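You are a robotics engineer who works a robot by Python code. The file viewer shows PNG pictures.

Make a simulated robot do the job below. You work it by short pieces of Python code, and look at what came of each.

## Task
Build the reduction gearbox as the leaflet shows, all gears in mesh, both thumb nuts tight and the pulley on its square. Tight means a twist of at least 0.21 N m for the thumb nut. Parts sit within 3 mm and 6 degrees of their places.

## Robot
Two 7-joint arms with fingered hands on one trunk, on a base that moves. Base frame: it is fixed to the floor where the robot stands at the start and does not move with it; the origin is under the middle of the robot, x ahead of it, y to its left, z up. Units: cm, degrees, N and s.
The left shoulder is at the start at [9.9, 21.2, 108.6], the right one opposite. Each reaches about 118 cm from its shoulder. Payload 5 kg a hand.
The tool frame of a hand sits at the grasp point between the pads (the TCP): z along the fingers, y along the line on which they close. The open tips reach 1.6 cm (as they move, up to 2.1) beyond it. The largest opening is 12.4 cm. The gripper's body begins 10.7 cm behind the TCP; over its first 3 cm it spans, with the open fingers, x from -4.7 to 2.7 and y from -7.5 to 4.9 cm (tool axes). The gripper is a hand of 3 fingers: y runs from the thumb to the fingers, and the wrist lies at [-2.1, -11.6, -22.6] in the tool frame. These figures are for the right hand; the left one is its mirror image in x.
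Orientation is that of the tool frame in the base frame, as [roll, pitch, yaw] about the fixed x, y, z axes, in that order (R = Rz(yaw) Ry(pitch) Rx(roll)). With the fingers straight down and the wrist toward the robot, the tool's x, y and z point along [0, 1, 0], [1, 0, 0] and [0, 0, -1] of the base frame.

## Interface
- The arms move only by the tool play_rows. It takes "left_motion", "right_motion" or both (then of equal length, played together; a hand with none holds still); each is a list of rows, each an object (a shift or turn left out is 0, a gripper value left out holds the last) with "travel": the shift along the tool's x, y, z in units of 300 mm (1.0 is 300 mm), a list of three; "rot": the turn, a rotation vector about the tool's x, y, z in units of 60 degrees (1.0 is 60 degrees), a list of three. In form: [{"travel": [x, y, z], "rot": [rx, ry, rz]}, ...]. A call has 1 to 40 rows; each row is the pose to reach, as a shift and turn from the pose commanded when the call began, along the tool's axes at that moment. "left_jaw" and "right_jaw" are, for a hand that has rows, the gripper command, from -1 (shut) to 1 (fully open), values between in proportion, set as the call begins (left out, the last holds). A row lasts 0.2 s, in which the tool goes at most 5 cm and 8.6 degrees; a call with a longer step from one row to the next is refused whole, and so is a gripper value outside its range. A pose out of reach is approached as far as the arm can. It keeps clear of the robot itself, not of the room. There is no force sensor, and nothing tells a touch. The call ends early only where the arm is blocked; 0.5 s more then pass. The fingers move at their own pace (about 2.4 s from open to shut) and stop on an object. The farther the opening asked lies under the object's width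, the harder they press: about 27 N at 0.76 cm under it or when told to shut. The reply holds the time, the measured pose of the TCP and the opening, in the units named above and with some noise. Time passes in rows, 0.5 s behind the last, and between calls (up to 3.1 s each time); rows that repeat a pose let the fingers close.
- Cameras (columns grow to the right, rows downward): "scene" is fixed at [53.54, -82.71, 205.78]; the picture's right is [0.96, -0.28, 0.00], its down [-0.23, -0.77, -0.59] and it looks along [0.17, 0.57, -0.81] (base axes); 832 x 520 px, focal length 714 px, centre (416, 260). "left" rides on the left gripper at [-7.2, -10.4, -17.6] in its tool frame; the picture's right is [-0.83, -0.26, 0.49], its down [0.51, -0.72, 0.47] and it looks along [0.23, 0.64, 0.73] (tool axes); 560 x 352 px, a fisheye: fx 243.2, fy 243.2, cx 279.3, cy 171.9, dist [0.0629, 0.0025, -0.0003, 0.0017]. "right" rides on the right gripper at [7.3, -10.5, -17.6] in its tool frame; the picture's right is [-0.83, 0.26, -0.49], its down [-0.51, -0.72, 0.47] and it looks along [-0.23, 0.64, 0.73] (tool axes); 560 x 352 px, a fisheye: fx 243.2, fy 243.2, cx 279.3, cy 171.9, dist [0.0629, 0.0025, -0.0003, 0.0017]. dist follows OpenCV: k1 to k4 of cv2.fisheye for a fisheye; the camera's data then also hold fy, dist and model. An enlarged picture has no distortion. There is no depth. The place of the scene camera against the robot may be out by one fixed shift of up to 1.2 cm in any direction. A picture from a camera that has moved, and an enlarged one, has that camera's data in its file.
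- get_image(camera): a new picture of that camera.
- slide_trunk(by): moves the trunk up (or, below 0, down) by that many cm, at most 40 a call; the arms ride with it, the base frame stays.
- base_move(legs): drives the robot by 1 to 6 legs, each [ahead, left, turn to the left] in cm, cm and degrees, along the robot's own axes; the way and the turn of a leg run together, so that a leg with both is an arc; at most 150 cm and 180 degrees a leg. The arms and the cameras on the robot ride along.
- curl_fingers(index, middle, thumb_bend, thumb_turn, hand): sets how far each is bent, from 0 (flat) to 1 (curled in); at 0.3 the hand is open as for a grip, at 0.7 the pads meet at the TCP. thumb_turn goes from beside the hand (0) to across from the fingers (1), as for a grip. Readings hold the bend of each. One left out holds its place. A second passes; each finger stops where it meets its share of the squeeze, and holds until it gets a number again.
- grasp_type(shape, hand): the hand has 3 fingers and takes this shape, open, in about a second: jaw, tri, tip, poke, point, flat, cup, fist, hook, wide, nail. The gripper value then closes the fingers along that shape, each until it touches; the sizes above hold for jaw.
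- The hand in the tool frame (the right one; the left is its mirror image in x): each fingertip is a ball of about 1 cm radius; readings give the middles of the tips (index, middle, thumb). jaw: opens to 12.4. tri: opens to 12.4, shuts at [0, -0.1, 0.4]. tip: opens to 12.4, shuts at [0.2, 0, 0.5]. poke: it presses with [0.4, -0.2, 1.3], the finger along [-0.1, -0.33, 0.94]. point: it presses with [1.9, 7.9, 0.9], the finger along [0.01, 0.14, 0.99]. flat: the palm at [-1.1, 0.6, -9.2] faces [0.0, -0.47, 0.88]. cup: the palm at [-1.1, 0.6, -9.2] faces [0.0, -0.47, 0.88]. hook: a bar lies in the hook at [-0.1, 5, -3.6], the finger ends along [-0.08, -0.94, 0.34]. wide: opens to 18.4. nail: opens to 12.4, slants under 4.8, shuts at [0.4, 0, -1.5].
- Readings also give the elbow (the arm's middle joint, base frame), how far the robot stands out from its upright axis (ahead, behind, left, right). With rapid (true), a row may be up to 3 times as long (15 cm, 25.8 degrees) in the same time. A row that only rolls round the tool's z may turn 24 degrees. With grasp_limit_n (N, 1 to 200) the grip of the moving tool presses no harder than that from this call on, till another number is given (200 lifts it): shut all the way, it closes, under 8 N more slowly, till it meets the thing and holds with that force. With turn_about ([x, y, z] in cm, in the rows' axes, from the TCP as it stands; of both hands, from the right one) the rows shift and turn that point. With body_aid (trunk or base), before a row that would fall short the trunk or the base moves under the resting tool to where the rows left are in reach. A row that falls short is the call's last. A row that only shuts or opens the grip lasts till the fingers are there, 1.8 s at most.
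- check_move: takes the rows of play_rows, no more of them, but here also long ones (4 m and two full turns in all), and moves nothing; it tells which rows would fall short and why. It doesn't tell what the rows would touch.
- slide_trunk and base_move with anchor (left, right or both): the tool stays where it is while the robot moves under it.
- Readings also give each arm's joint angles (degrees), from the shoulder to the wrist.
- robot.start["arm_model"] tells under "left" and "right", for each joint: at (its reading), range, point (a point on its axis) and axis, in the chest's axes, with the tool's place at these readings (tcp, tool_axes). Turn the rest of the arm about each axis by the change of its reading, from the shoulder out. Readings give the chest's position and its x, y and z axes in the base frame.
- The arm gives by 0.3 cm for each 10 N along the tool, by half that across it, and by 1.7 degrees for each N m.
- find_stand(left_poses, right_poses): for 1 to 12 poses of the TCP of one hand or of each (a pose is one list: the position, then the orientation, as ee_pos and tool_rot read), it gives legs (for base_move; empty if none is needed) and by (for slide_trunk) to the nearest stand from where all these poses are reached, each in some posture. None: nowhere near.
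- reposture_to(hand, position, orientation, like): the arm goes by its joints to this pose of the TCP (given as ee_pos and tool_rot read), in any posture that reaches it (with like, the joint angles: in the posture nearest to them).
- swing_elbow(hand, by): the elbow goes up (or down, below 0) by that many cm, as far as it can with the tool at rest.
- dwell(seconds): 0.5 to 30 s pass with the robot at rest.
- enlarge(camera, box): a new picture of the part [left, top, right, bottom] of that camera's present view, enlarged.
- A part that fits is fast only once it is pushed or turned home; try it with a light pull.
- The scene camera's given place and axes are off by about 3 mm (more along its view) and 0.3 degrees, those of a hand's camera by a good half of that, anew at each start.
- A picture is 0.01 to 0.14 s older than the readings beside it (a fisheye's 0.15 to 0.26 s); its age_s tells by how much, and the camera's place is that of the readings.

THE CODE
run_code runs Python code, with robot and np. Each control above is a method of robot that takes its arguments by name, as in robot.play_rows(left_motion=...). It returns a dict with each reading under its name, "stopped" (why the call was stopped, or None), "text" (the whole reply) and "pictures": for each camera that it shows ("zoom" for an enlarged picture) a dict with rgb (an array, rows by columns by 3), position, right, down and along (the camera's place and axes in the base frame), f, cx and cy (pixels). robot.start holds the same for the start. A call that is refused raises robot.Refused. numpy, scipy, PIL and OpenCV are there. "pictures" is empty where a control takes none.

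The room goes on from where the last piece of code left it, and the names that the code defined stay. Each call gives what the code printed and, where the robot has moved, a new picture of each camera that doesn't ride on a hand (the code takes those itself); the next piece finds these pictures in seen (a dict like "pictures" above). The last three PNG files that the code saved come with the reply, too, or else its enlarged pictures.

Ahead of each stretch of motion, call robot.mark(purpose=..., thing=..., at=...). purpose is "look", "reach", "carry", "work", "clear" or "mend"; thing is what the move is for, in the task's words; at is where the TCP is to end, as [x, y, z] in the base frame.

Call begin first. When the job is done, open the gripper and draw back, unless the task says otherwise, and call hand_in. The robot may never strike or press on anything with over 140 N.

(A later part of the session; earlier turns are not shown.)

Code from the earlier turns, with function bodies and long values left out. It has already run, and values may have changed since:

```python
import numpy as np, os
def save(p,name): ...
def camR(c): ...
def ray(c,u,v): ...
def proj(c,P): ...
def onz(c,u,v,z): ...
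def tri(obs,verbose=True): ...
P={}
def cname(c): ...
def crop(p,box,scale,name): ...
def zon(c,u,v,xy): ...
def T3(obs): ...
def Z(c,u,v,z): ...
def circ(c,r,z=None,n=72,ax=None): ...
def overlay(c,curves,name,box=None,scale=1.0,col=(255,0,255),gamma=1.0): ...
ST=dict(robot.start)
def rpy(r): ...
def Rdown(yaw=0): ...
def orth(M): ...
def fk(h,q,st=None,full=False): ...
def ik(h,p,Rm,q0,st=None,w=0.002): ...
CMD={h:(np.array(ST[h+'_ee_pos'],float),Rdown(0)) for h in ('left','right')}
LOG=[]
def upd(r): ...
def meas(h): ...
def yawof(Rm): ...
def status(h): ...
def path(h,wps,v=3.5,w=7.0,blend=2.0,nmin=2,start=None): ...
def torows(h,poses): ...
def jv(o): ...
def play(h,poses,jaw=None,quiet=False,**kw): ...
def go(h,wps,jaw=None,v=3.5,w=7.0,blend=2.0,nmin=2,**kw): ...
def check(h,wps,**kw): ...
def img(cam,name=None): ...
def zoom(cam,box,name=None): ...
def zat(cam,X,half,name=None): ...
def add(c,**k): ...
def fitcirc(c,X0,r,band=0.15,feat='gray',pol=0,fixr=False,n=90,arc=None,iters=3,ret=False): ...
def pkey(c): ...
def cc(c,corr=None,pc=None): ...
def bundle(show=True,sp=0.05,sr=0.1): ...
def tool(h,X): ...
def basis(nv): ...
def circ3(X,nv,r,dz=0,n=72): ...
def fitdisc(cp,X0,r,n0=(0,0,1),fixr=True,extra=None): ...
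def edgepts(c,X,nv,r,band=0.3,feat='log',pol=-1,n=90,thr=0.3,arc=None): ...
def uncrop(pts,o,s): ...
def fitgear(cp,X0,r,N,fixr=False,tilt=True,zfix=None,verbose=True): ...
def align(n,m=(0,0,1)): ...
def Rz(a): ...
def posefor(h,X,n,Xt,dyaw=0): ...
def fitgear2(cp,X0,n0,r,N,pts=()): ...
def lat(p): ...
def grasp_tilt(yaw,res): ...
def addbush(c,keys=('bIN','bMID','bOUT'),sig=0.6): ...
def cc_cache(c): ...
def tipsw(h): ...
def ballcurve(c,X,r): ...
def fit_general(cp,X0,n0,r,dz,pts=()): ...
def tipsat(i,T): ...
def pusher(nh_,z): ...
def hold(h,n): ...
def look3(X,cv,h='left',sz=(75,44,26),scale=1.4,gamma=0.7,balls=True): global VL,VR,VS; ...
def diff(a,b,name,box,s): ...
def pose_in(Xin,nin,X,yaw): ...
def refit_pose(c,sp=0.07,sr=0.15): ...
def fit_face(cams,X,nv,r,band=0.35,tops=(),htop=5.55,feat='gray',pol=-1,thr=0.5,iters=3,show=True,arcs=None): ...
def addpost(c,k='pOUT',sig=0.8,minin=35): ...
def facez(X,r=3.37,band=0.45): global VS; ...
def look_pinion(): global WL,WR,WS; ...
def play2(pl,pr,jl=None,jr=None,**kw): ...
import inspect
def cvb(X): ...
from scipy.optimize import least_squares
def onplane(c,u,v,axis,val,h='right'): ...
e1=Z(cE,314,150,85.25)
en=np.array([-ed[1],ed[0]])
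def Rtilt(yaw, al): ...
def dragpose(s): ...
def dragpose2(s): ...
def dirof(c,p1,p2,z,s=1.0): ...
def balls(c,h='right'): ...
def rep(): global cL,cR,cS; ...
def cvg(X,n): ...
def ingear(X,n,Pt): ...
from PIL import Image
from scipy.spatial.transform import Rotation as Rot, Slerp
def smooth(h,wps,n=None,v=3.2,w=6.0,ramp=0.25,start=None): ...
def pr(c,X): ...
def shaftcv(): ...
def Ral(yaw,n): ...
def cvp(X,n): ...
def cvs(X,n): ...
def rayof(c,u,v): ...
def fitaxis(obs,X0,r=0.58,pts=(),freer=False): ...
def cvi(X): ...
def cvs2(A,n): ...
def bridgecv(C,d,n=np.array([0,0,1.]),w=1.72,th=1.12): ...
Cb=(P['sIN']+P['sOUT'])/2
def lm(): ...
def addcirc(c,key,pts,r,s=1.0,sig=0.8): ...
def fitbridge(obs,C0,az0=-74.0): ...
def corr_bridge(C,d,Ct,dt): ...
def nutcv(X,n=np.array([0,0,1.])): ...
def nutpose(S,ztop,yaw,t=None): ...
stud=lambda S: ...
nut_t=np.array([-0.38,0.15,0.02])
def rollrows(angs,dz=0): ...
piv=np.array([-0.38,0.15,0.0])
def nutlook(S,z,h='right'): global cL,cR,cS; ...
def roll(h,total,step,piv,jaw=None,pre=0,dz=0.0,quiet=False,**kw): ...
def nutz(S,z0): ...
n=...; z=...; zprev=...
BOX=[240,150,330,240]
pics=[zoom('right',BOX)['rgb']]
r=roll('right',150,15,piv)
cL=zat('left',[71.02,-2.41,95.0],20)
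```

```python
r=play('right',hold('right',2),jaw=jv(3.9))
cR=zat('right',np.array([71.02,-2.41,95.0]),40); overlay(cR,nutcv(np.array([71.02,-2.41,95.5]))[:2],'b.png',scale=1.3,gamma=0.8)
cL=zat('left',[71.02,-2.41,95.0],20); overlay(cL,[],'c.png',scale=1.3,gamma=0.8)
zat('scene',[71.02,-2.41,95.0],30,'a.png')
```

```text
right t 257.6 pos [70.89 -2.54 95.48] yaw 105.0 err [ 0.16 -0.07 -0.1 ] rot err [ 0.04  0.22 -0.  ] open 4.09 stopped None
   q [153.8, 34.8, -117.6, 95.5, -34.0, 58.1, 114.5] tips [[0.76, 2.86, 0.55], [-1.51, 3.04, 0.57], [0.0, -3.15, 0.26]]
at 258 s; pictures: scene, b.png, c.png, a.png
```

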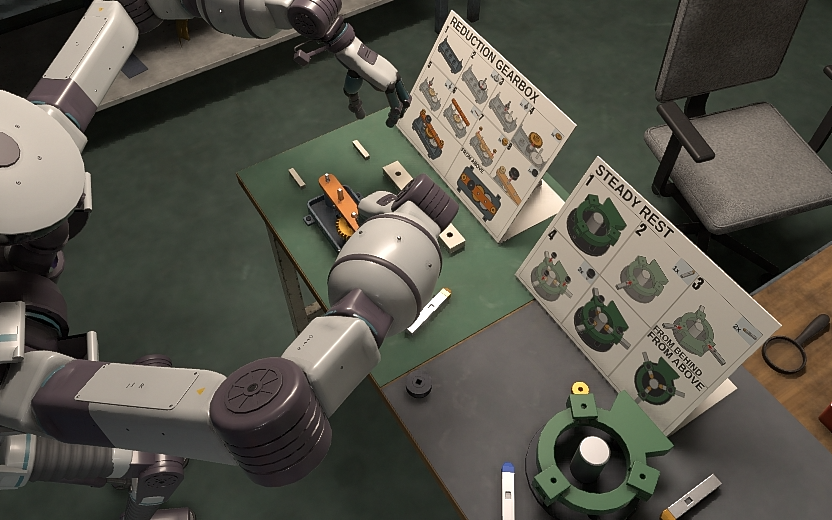

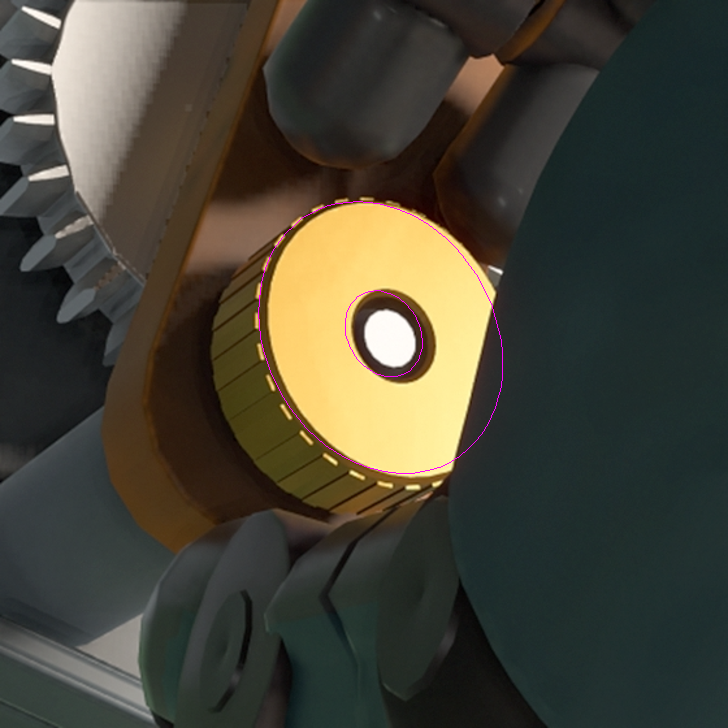

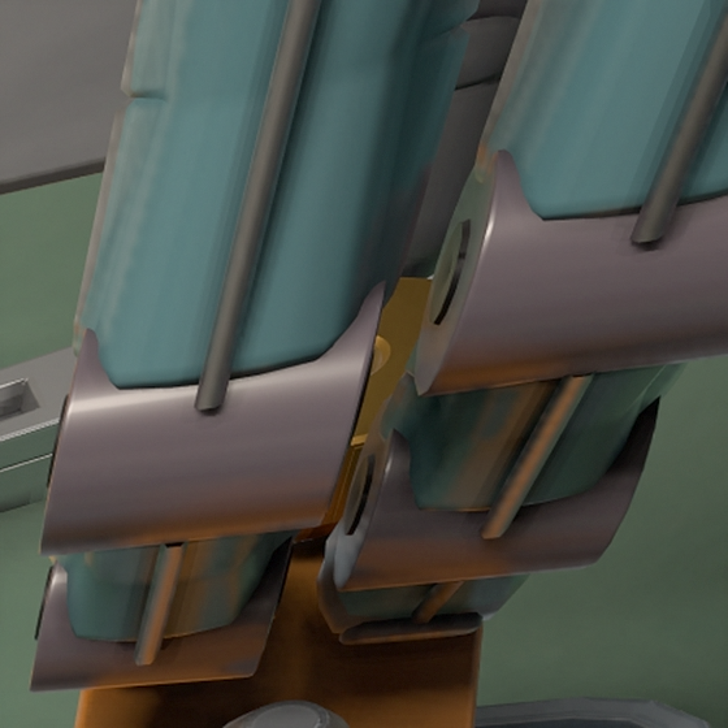

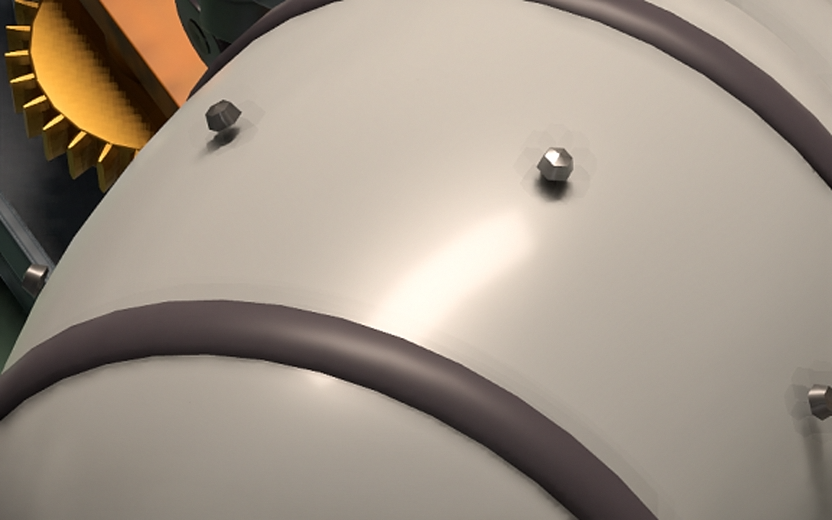

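```python
r=roll('right',-300,22,piv,dz=0.0)
c,z,n=nutz(P['sOUT'],95.52); print('nut top',z[0].round(3),n)
nutlook(P['sOUT'],z[0])
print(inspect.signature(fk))
```

```text
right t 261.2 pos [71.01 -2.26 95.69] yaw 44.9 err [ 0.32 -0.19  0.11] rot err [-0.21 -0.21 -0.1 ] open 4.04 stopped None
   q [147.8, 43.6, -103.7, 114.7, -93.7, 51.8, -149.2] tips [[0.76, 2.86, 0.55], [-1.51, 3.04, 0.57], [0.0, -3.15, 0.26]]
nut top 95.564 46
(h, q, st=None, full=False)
at 261 s; pictures: scene, a.png, b.png, c.png
```

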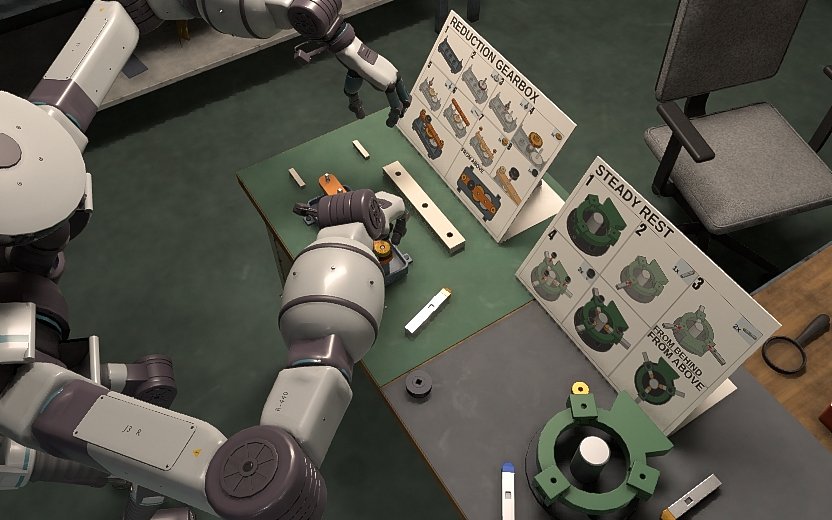

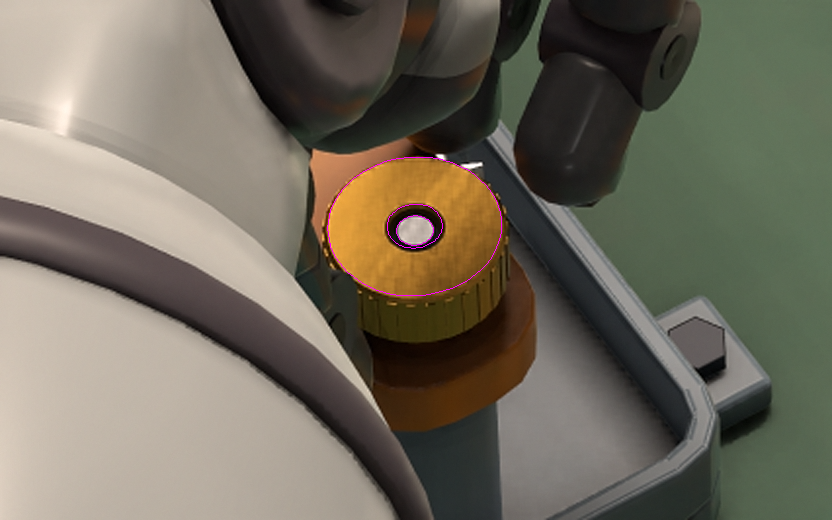

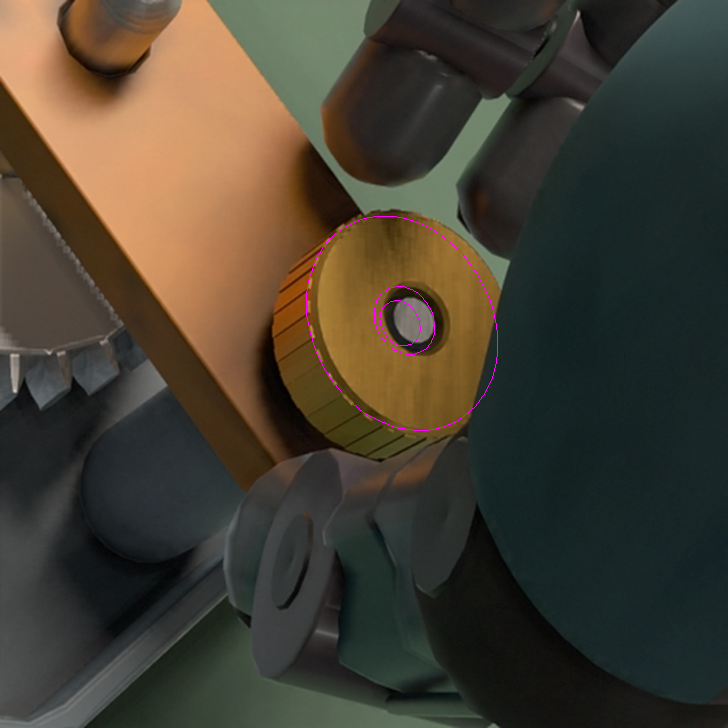

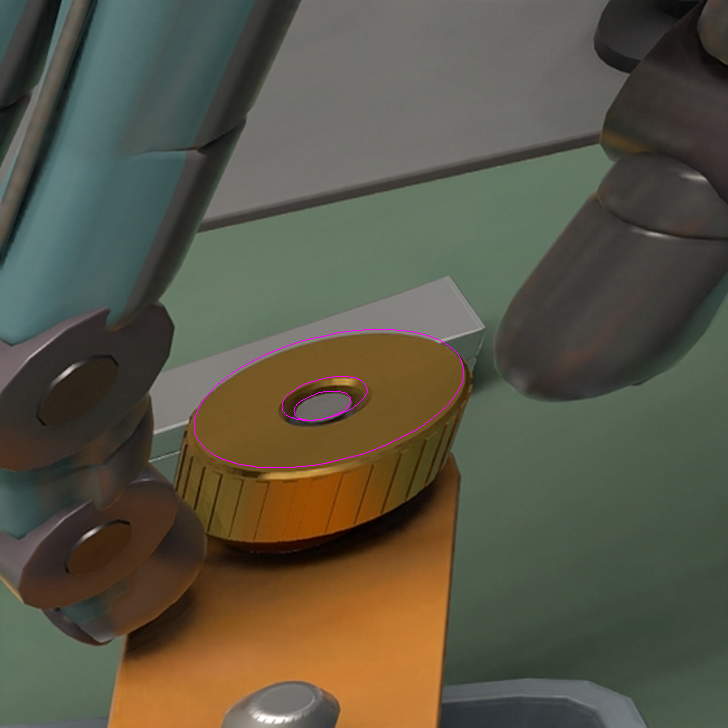

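```python
import cv2
def farpic(): return img('right',None) if False else robot.get_image(camera='right')['pictures']['right']
def relrot(cA,cB,mask=None,show=None):
    A=cv2.cvtColor(np.asarray(cA['rgb']),cv2.COLOR_RGB2GRAY); B=cv2.cvtColor(np.asarray(cB['rgb']),cv2.COLOR_RGB2GRAY)
    pts=cv2.goodFeaturesToTrack(A,400,0.01,6,mask=mask)
    nx,st,er=cv2.calcOpticalFlowPyrLK(A,B,pts,None,winSize=(21,21),maxLevel=3)
    return pts[st==1],nx[st==1]
c0=img('right','a.png')
```

```text
at 261 s; pictures: a.png
```

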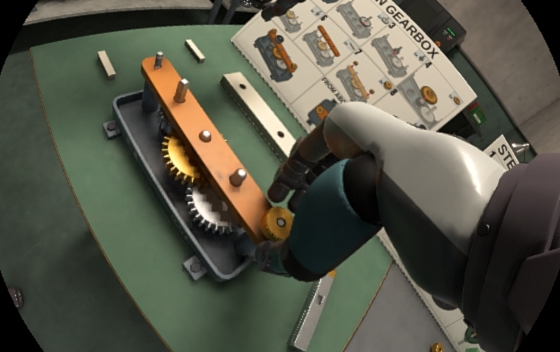

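```python
S_before=zat('scene',[71.02,-2.41,95.2],12)
r=roll('right',16,4,piv,jaw=jv(1.5),pre=1,grasp_limit_n=30)
r=robot.dwell(seconds=0.5); upd(r)
cA=img('right','a.png'); qA=list(ST['right_joint angles']); print(ST['right_fingertips'])
SA=zat('scene',[71.02,-2.41,95.2],12)
robot.mark(purpose='clear',thing='thumb nut',at=[72,-4,101])
r=play('right',hold('right',2),jaw=jv(3.9))
cB=img('right','b.png'); qB=list(ST['right_joint angles'])
S_after=zat('scene',[71.02,-2.41,95.2],12)
Image.fromarray(np.hstack([S_before['rgb'][:,150:680],SA['rgb'][:,150:680],S_after['rgb'][:,150:680]])).save('c.png')
```

```text
right t 263.5 pos [70.91 -2.11 95.59] yaw 29.1 err [ 0.17 -0.14  0.01] rot err [ 0.27 -0.08  0.1 ] open 2.13 stopped None
   q [149.4, 41.9, -105.4, 117.6, -103.8, 57.3, -126.2] tips [[1.04, 1.71, 0.41], [-1.62, 1.92, 0.49], [-0.28, -2.12, 0.28]]
[[0.93, 1.72, 0.45], [-1.47, 2.03, 0.42], [-0.28, -2.12, 0.28]]
right t 265.6 pos [70.84 -2.14 95.59] yaw 29.0 err [ 0.1  -0.17  0.01] rot err [ 0.14 -0.04 -0.  ] open 3.97 stopped None
   q [149.4, 41.9, -105.4, 117.6, -103.9, 57.5, -126.0] tips [[0.87, 2.89, 0.47], [-1.61, 2.91, 0.43], [0.02, -3.0, 0.28]]
at 266 s; pictures: scene, a.png, b.png, c.png
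```

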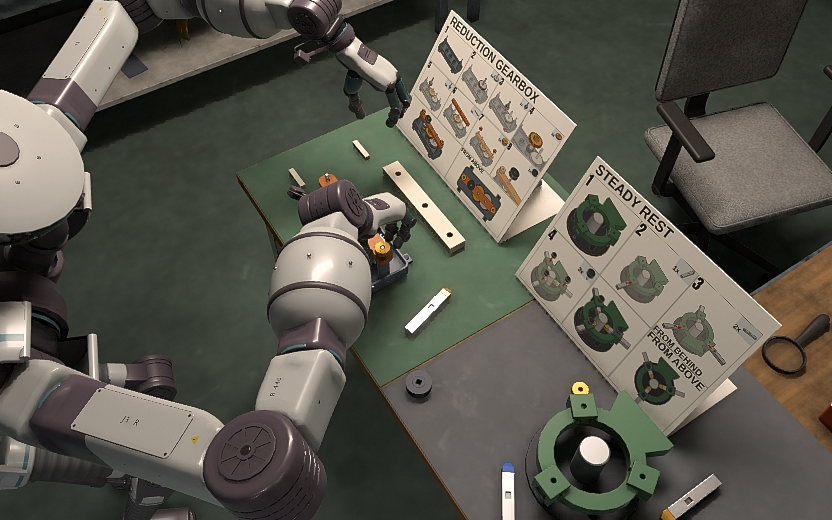

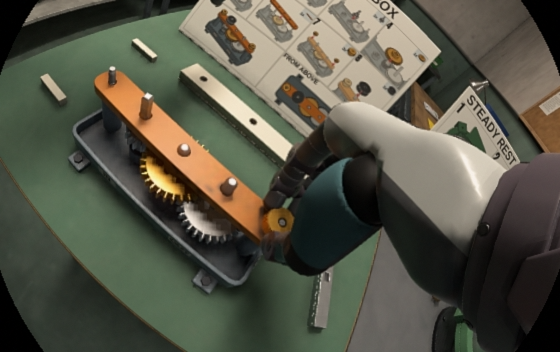

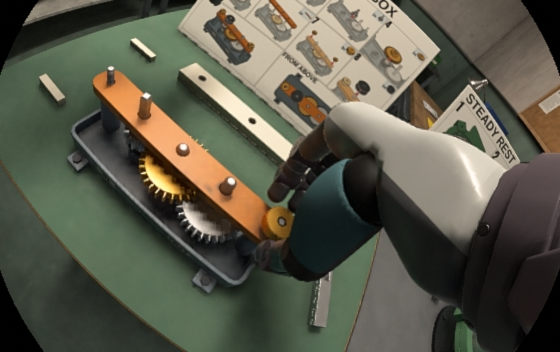

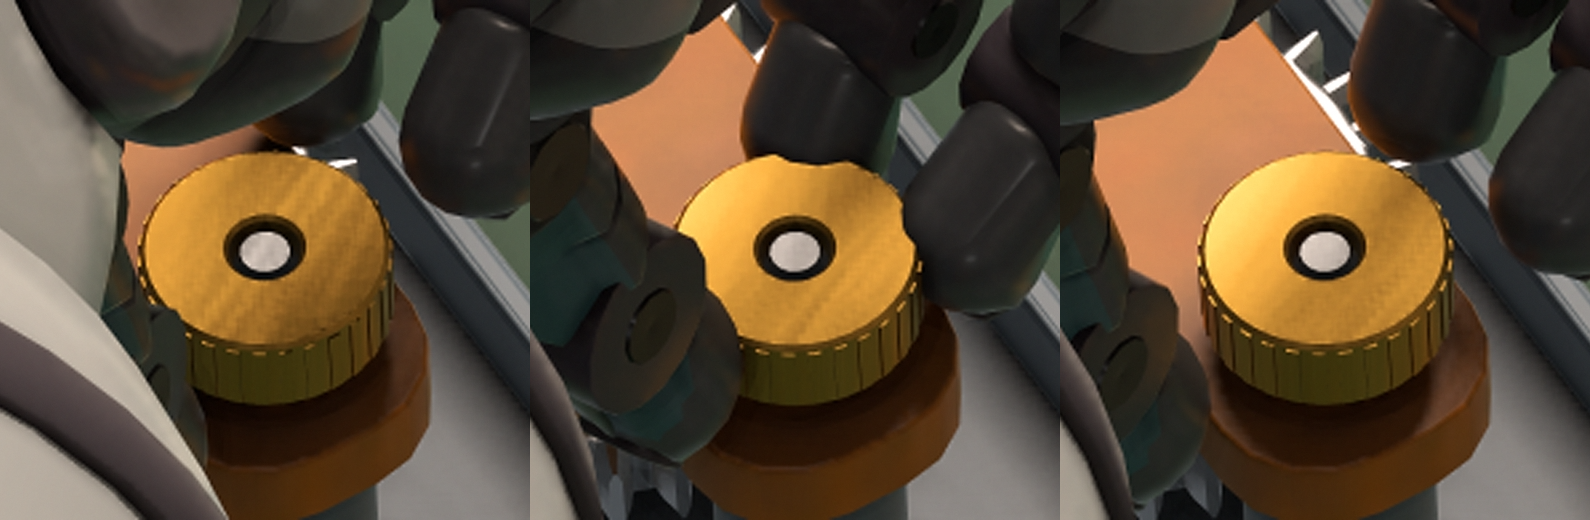

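```python
def rigid(cA,cB,h='right',show=None):
    A=np.asarray(cA['rgb']); H_,W_=A.shape[:2]
    mask=np.zeros((H_,W_),np.uint8); mask[:]=255
    poly=np.array([[245,285],[240,215],[262,180],[320,100],[345,92],[430,125],[500,150],[560,140],[560,352],[470,352],[455,310],[380,250],[335,285],[290,290]],np.int32)
    if h=='left': poly[:,0]=W_-poly[:,0]
    cv2.fillPoly(mask,[poly],0)
    yy,xx=np.mgrid[:H_,:W_]; mask[np.hypot(xx-280,yy-172)>275]=0
    a,b=relrot(cA,cB,mask)
    X=[];B=[]
    for (u,v),(u2,v2) in zip(a,b):
        o=np.array(cA['position'],float); d=ray(cA,u,v); d=d[1] if isinstance(d,tuple) else d; d=d/np.linalg.norm(d)
        ts=[]
        if d[2]<0:
            t=(87-o[2])/d[2]; Q=o+t*d; la=(Q[:2]-e1[:2])@en
            if -1<la<38 and Q[1]<45:
                if abs((Q[:2]-Cb[:2])@en)<8: t=(91-o[2])/d[2]
                ts.append(t)
            elif la<=-1 or Q[1]>=45: ts.append(-o[2]/d[2])
        # leaflet plane
        nl=np.array([en[0]*0.9,en[1]*0.9,-0.43]); t=((np.array([96.5,-1,85.3])-o)@nl)/(d@nl); Q=o+t*d
        if t>0 and 85<Q[2]<112 and -60<Q[1]<45: ts.append(t)
        t=min(ts) if ts else 150
        X.append(o+t*d); B.append((u2,v2))
    X=np.array(X);B=np.array(B); p0=CMD[h][0]
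    def f(x):
        Q=Rot.from_rotvec(np.radians(x[:3])).as_matrix()
        Xc=(X-p0-x[3:])@Q+p0
        return (np.array(proj(cA,Xc))[:,:2]-B).ravel()
    s=least_squares(f,np.zeros(6),loss='soft_l1',f_scale=0.1)
    cov=np.linalg.inv(s.jac.T@s.jac)*np.median(s.fun**2)*2.2
    print('n',len(X),'rot deg (base axes)',s.x[:3].round(3),'+-',np.sqrt(np.diag(cov))[:3].round(3),'shift',s.x[3:].round(3),'medres',np.median(np.abs(s.fun)).round(3))
    return s.x
x=rigid(cB,cA)
fa=fk('right',qA); fb=fk('right',qB)
print('fk',np.degrees(Rot.from_matrix(fa[1]@fb[1].T).as_rotvec()).round(2),(fa[0]-fb[0]).round(2))
```

```text
n 351 rot deg (base axes) [ 0.04 -0.04  0.3 ] +- [0.01 0.01 0.  ] shift [-0.04  0.09  0.  ] medres 0.078
fk [ 0.04 -0.04  0.32] [-0.03  0.07  0.01]
at 266 s; pictures: none, as the robot has not moved
```

```python
qL_=[153.8,34.8,-117.6,95.8,-33.9,58.9,114.7]; qU_=[153.8,34.8,-117.6,95.5,-34.0,58.1,114.5]
fa=fk('right',qL_); fb=fk('right',qU_)
rv=np.degrees(Rot.from_matrix(fa[1]@fb[1].T).as_rotvec()); dp=fa[0]-fb[0]
print(rv.round(2),dp.round(2))
cP=zoom('right',BOX)
print(len(LOG)); print(LOG[-3] if len(str(LOG[-3]))<600 else str(LOG[-3])[:600])
for F,nm in ((dp/0.015,'fk'),(np.array([-0.83,-0.45,0])/0.015,'read')):
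    tcp=np.array([70.06,-2.99,0]); r_=(np.array([71.02,-2.41,0])-tcp)/100
    print(nm,F.round(1),'Mz',rv[2]/1.7,'rxF',np.cross(r_,F)[2],'T',rv[2]/1.7-np.cross(r_,F)[2])
```

```text
[-0.5   0.78  0.53] [-0.58 -0.12 -0.11]
108
('right', (array([70.69, -2.07, 95.58]), array([[-0.71,  0.71,  0.  ],
       [ 0.71,  0.71,  0.  ],
       [ 0.  ,  0.  , -1.  ]])), (array([70.63, -2.23, 95.45]), array([[-0.71,  0.71,  0.01],
       [ 0.71,  0.71,  0.  ],
       [-0.  ,  0.01, -1.  ]])), 2.09)
fk [-38.4  -7.7  -7.1] Mz 0.3129562309048923 rxF 0.14889287758657227 T 0.16406335331832
read [-55.3 -30.    0. ] Mz 0.3129562309048923 rxF 0.0329333333333352 T 0.2800228975715571
at 266 s; pictures: 888_zoom.png
```

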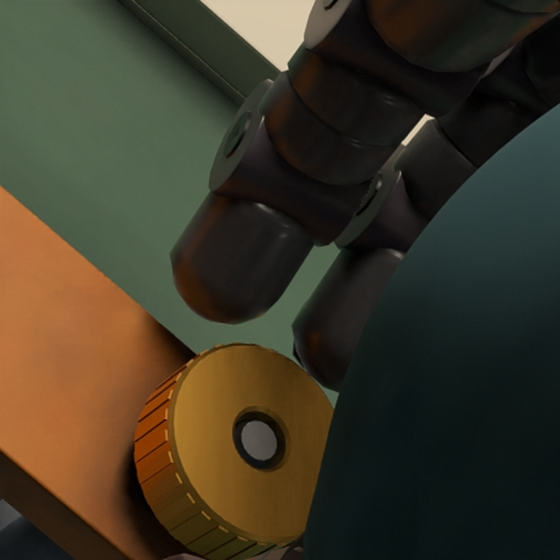

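```python
def fkerr(h='right'):
    q=ST[h+'_joint angles']; f=fk(h,q); p,R=CMD[h]
    return np.degrees(Rot.from_matrix(f[1]@R.T).as_rotvec()),f[0]-p
def torq(ref,S,h='right'):
    rv,dp=fkerr(h); rv=rv-ref[0]; dp=dp-ref[1]; F=dp/0.015; F[2]=0
    r_=(np.array([S[0],S[1],0])-np.array([*(CMD[h][0]+dp)[:2],0]))/100
    T=rv[2]/1.7-np.cross(r_,F)[2]
    print('   yaw lag %.2f  shift(tool) %s  T %.3f'%(rv[2],(CMD[h][1].T@dp).round(2),T),'tips',ST[h+'_fingertips'],'open',ST[h+'_opening'])
    return T
robot.mark(purpose='work',thing='thumb nut',at=[71.0,-2.4,95.6])
ref=fkerr(); print(ref)
S0=zat('scene',[71.02,-2.41,95.2],12); pics=[S0['rgb'][:,200:630]]
r=roll('right',20,5,piv,jaw=jv(1.3),pre=1,grasp_limit_n=200,quiet=True); T=torq(ref,P['sOUT']); pics.append(zat('scene',[71.02,-2.41,95.2],12)['rgb'][:,200:630])
for k in range(2):
    if T>0.3: break
    r=roll('right',10,5,piv,quiet=True); T=torq(ref,P['sOUT']); pics.append(zat('scene',[71.02,-2.41,95.2],12)['rgb'][:,200:630])
Image.fromarray(np.hstack(pics)).save('c.png')
cA=img('right','a.png')
```

```text
(array([ 0.22, -0.06, -0.12]), array([-0.02, -0.15,  0.05]))
   yaw lag 0.29  shift(tool) [0.25 0.06 0.02]  T 0.135 tips [[0.95, 1.69, 0.24], [-1.62, 2.03, 0.48], [-0.24, -1.96, 0.28]] open 2.13
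   yaw lag 0.75  shift(tool) [0.3  0.03 0.11]  T 0.409 tips [[1.02, 1.47, 0.35], [-1.55, 2.07, 0.39], [-0.45, -2.03, 0.32]] open 2.1
at 269 s; pictures: scene, c.png, a.png
```

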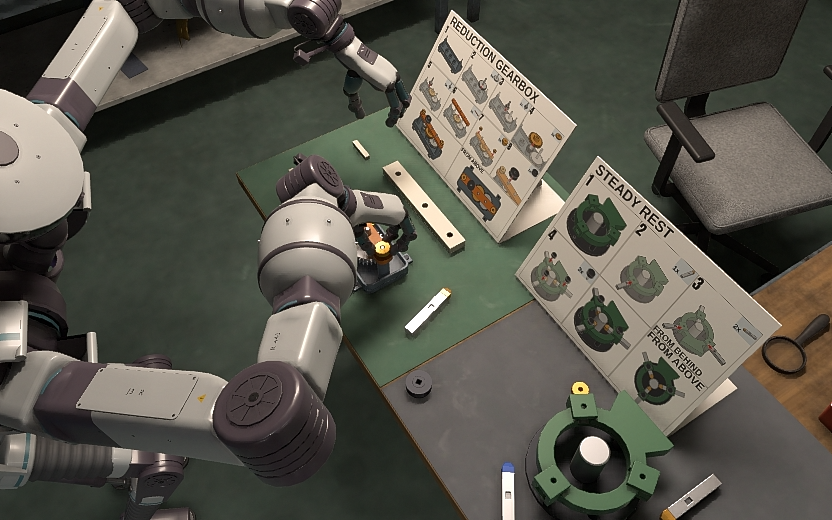

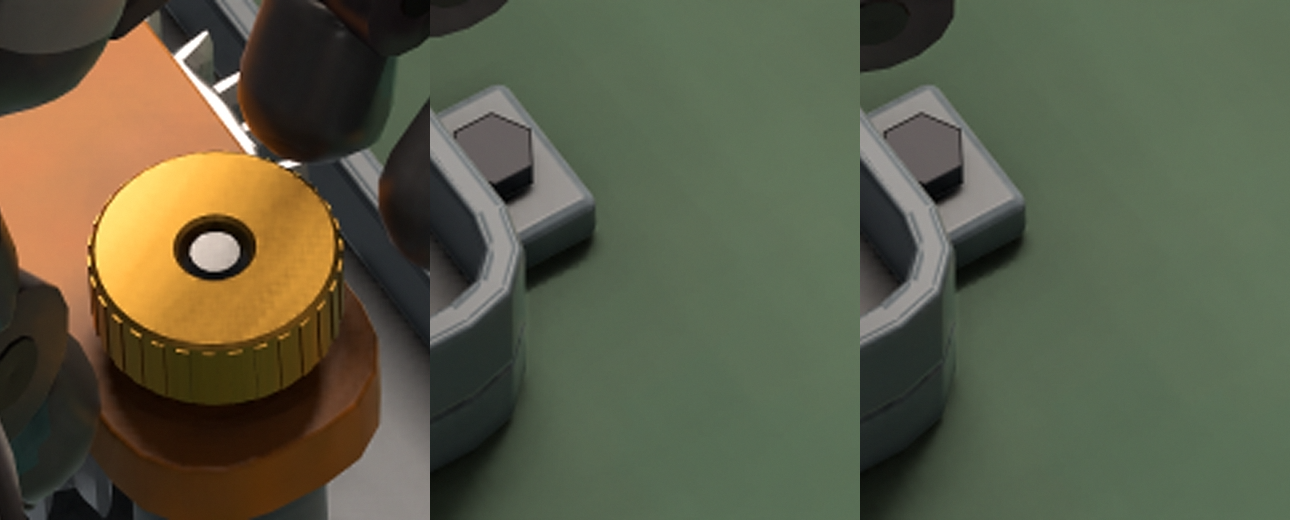

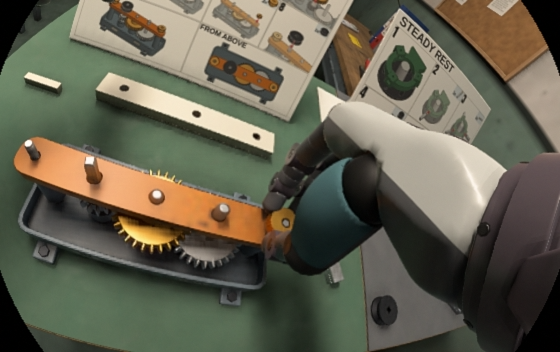

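```python
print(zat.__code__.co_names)
Sb=S0; S0=robot.start['pictures']['scene']
SA=zat('scene',[71.02,-2.41,95.2],12)
qA=list(ST['right_joint angles'])
robot.mark(purpose='clear',thing='thumb nut',at=[72,-4,101])
r=play('right',hold('right',2),jaw=jv(3.9))
cB=img('right','b.png'); qB=list(ST['right_joint angles'])
S_after=zat('scene',[71.02,-2.41,95.2],12)
Image.fromarray(np.hstack([Sb['rgb'][:,150:680],SA['rgb'][:,150:680],S_after['rgb'][:,150:680]])).save('c.png')
x=rigid(cB,cA)
fa=fk('right',qA); fb=fk('right',qB)
print('fk',np.degrees(Rot.from_matrix(fa[1]@fb[1].T).as_rotvec()).round(2),(fa[0]-fb[0]).round(2))
F=x[3:]/0.015; F[2]=0; r_=(np.array([71.02,-2.41,0])-np.array([*(CMD['right'][0]+x[3:]+np.array([0,-0.17,0]))[:2],0]))/100
print('T',x[2]/1.7-np.cross(r_,F)[2],x[2]/1.7)
```

```text
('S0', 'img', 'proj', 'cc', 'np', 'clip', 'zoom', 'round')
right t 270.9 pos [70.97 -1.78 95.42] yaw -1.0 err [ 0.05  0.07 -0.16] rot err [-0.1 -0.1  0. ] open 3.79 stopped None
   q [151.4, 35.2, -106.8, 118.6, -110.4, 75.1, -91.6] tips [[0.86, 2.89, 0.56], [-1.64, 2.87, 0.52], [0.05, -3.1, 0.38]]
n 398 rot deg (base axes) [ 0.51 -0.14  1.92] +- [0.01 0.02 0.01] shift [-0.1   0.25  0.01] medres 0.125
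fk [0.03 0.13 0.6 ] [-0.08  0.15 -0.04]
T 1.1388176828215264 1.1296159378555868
at 271 s; pictures: scene, b.png, c.png
```

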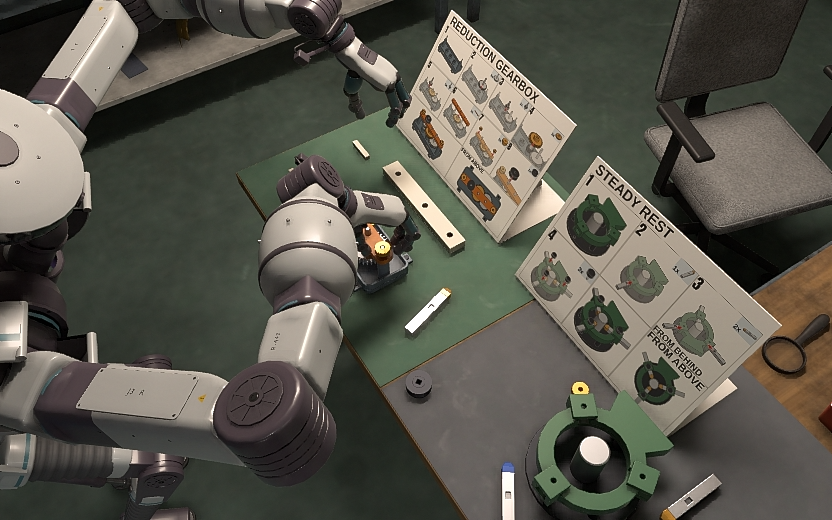

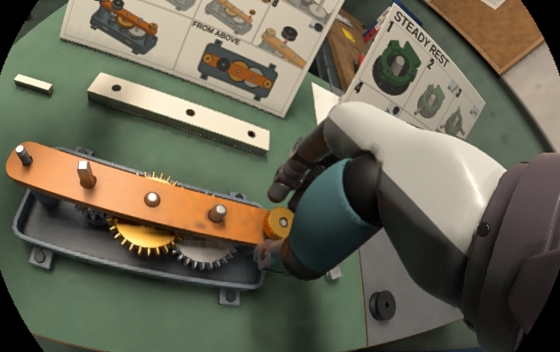

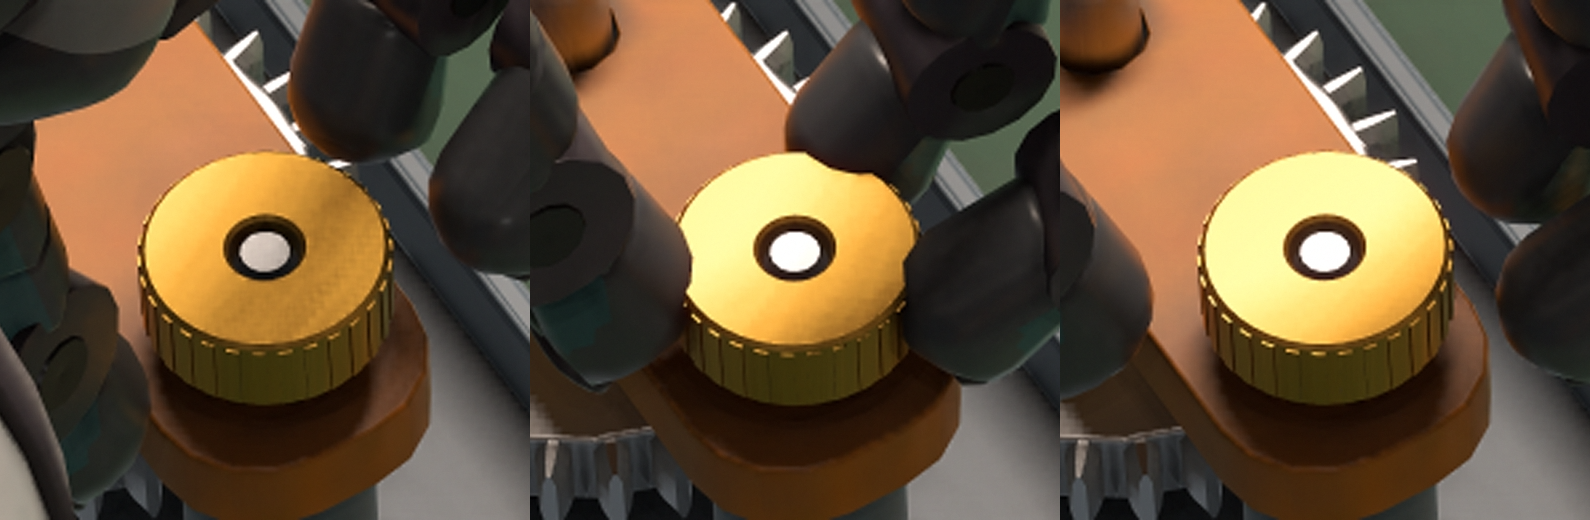

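```python
sc=img('scene','sc.png')
```

```text
at 271 s; pictures: sc.png
```

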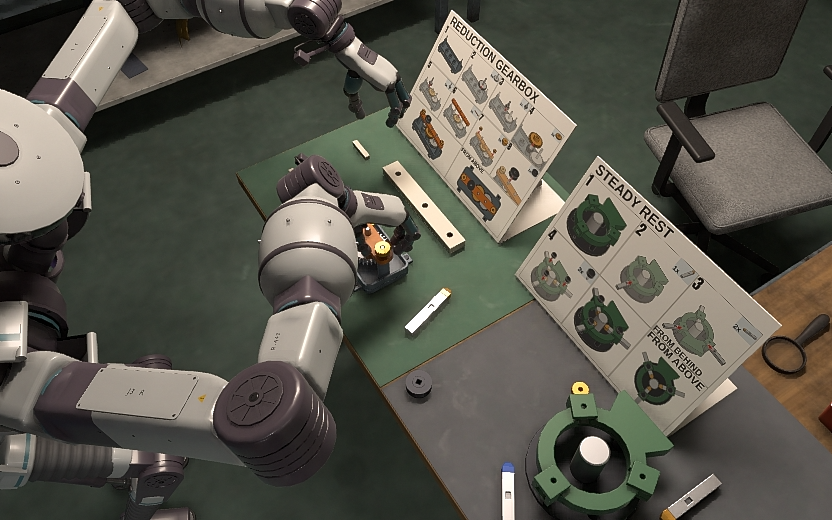

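```python
cN=zat('scene',P['nut2']+np.array([0,0,0.]),50,'a.png')
cP=zat('scene',P['pulley'],44,'b.png')
cLf=zoom('scene',[390,70,600,250],'c.png')
print(ST['right_joint angles'],ST['left_joint angles'])
print({k:ST[k] for k in ST if 'chest' in k or 'base' in k or 'trunk' in k})
```

```text
[151.4, 35.2, -106.8, 118.6, -110.4, 75.1, -91.6] [141.5, 62.5, -92.4, 103.7, 91.7, -63.1, 13.1]
{'trunk travel left (down, up)': [-27.5, 28.8], 'chest position': [8.26, 0.04, 109.84], 'chest axes': [[0.8079, 0.0, -0.5893], [0.0, 1.0, 0.0], [0.5893, 0.0, 0.8079]]}
at 271 s; pictures: a.png, b.png, c.png
```

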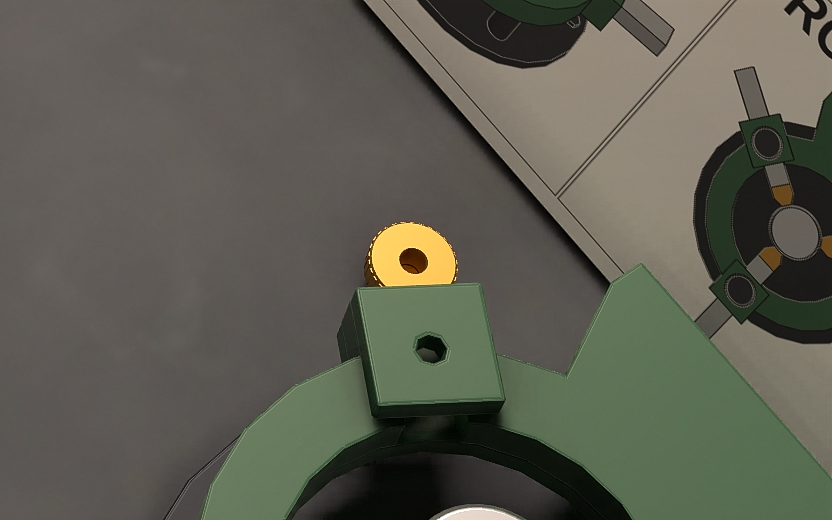

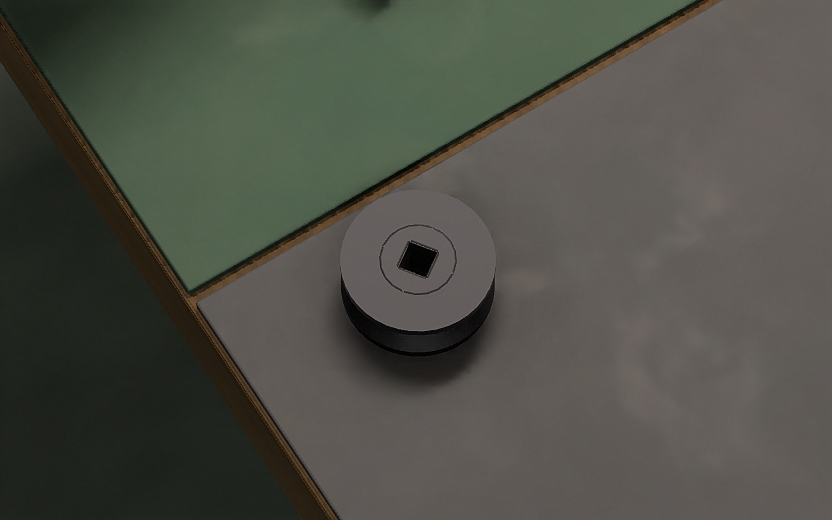

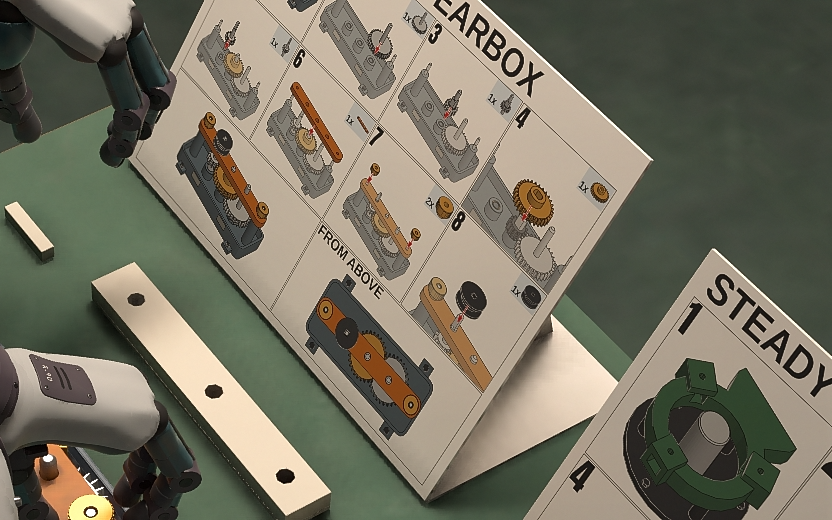

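```python
S1=img('scene')
b1=Z(S1,515,273,85.25); b2=Z(cN,608,283,85.25); b3=Z(cN,362,0,85.25)
print('leaf bottom',b1,b2,b3)
d=(b2-b1); d/=np.linalg.norm(d); nn=np.array([-d[1],d[0],0]); print('dir',d,'n',nn)
# top corner: assume side edge perpendicular to bottom edge
o,r_=ray(cc(S1),598,157)
t=np.dot(b1-o,d)/np.dot(r_,d); T1=o+t*r_; print('top corner',T1,'lean',np.degrees(np.arctan2(np.dot(T1-b1,nn),T1[2]-b1[2])))
print('nut dist to leaflet base',np.dot(b1-P['nut2'],nn))
for nm,uv,z in [('lugA',(358,289),93.44),('lugB',(482,284),93.44),('lugC',(505,400),93.44),('lugD',(372,406),93.44),('w1',(612,282),91.4),('w2',(641,264),91.4),('w3',(568,377),91.4),('r1',(500,355),91.4),('r2',(358,357),91.4)]:
    print(nm,Z(cN,*uv,z).round(2))
print(fitcirc(cN,P['nut2'],0.47,band=0.15,fixr=False), fitcirc(cN,P['nut2'],1.42,band=0.15,feat='brass',arc=(-30,190)))
for yaw in (0,8,15):
    p,R=nutpose(P['nut2'],87.2,yaw); print(yaw,p,ik('right',p,R,ST['right_joint angles']))
print(nut_t)
```

```text
leaf bottom [96.9  -8.96 85.25] [105.13 -39.34  85.25] [101.49 -26.42  85.25]
dir [ 0.26 -0.97  0.  ] n [0.97 0.26 0.  ]
top corner [111.54  -4.99 110.7 ] lean 30.805390219101316
nut dist to leaflet base 6.11635166733436
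lugA [ 93.69 -40.19  93.44]
lugB [ 97.65 -41.19  93.44]
lugC [ 96.63 -45.1   93.44]
lugD [ 92.47 -44.07  93.44]
w1 [102.63 -41.59  91.4 ]
w2 [103.85 -41.28  91.4 ]
w3 [ 99.74 -44.26  91.4 ]
r1 [ 97.94 -42.92  91.4 ]
r2 [ 93.44 -41.64  91.4 ]
(array([ 98.25, -37.34,  87.11]), np.float64(0.49007565903222006), 90) (array([ 98.25, -37.31,  87.11]), np.float64(1.456361132231391), 61)
0 [ 98.1  -36.94  87.22] (array([ 135.98,   46.71, -105.74,   71.91,  -99.13,   50.94, -148.88]), np.float64(0.0014965459596126634))
8 [ 98.04 -36.97  87.22] (array([ 133.46,   47.35, -101.51,   70.15,  -94.19,   50.35, -161.67]), np.float64(0.0017940875398431621))
15 [ 98.   -37.    87.22] (array([ 131.58,   47.65,  -98.35,   68.76,  -90.02,   50.49, -172.  ]), np.float64(0.29522989157308543))
[-0.38  0.15  0.02]
at 271 s; pictures: none, as the robot has not moved
```

```python
sqL=zat('left',[66.43,13.63,95.2],24)
stL=zat('left',[64.86,19.08,95.0],24)
def sqcv(X,az,a=0.45,z=None):
    z=X[2] if z is None else z
    return np.array([[X[0]+a*np.sqrt(2)*np.cos(np.radians(az+45+90*k)),X[1]+a*np.sqrt(2)*np.sin(np.radians(az+45+90*k)),z] for k in range(5)])
overlay(sqL,[],'a.png',scale=1.5,gamma=0.8)
overlay(sqL,[sqcv([66.43,13.63,96.05],34),sqcv([66.43,13.63,94],34)],'b.png',scale=1.5,gamma=0.8)
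overlay(stL,stud(P['sIN']),'c.png',scale=1.5,gamma=0.8)
print(sqL['rgb'].shape)
```

```text
(560, 560, 3)
at 271 s; pictures: a.png, b.png, c.png
```

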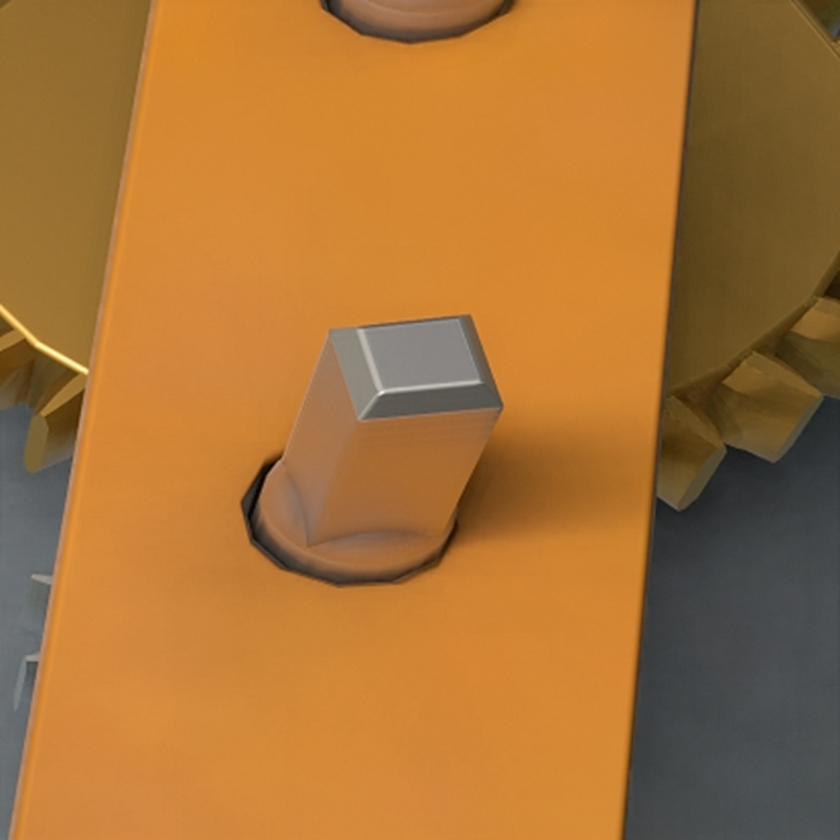

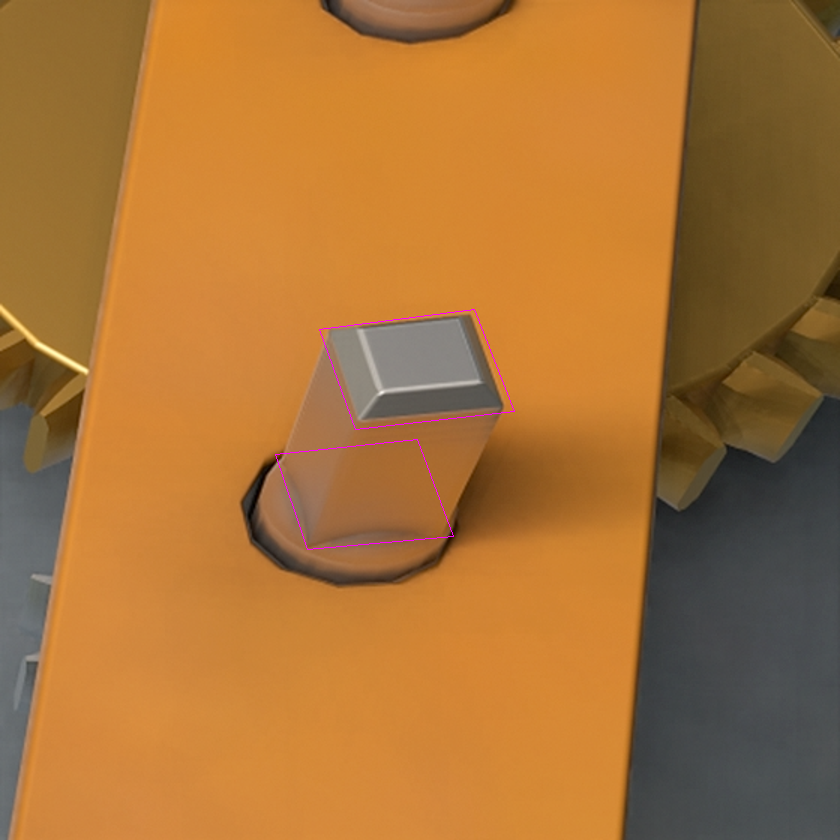

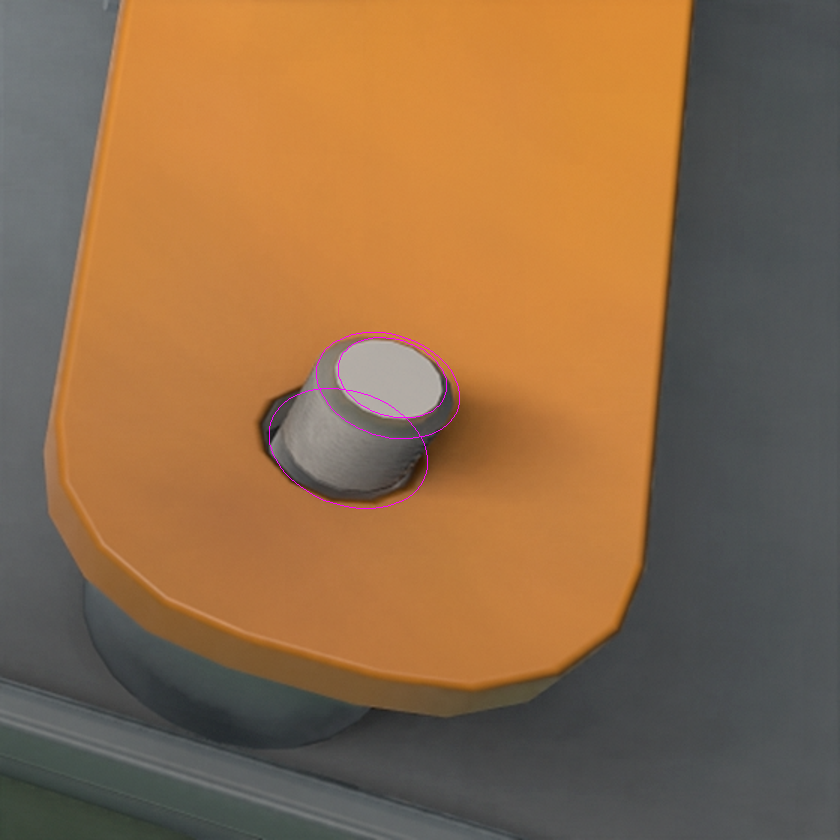

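```python
C4=np.array([Z(sqL,u/1.5,v/1.5,96.07) for u,v in [(330,331),(471,315),(503,406),(358,420)]])
print(C4.mean(0),[ (round(float(np.linalg.norm(C4[(i+1)%4]-C4[i])),3), round(float(np.degrees(np.arctan2(*(C4[(i+1)%4]-C4[i])[[1,0]]))%90),1)) for i in range(4)])
p0,R0_=CMD['right']
ph,Rh=nutpose(P['nut2'],96.5,3)
pr_=smooth('right',[(p0+[0,0,3.0],R0_),(p0+[3,-4,6.0],R0_),(ph+[-4,5,3.0],Rh),(ph,Rh)],v=3.6)
pl_=smooth('left',[(np.array([77,46,101.5]),Rdown(-42))],n=len(pr_))
print(len(pr_))
print(robot.check_move(left_motion=torows('left',pl_),right_motion=torows('right',pr_))['text'])
robot.mark(purpose='reach',thing='thumb nut',at=[float(x) for x in ph])
r=play2(pl_,pr_,jr=jv(4.2))
```

```text
[66.43 13.63 96.07] [(0.813, 33.2), (0.799, 32.5), (0.815, 32.9), (0.796, 32.3)]
19
every row is in reach
left fingertips at the last pose, as now bent (base frame): [[78.8, 43.2, 100.9], [80.3, 45.1, 100.9], [74.4, 48.4, 101.0]]
right fingertips at the last pose, as now bent (base frame): [[100.9, -36.2, 96.1], [101.1, -38.6, 96.1], [95.0, -37.3, 96.2]]
left t 275.1 pos [ 76.82  46.25 101.54] yaw -41.6 err [-0.18  0.25  0.04] rot err [-0.14 -0.01  0.4 ] open 4.54 stopped None
   q [138.6, 71.6, -88.2, 89.1, 108.9, -69.8, -24.6] tips [[-0.9, 3.31, 0.54], [1.51, 3.25, 0.48], [0.05, -3.36, 0.45]]
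right t 275.1 pos [ 98.1  -37.01  96.49] yaw 3.3 err [ 0.02 -0.06 -0.03] rot err [-0.11  0.09  0.3 ] open 4.08 stopped None
   q [139.2, 46.4, -100.3, 69.6, -95.1, 57.9, -156.9] tips [[0.78, 3.2, 0.43], [-1.58, 3.04, 0.51], [0.05, -3.1, 0.38]]
at 275 s; pictures: scene
```

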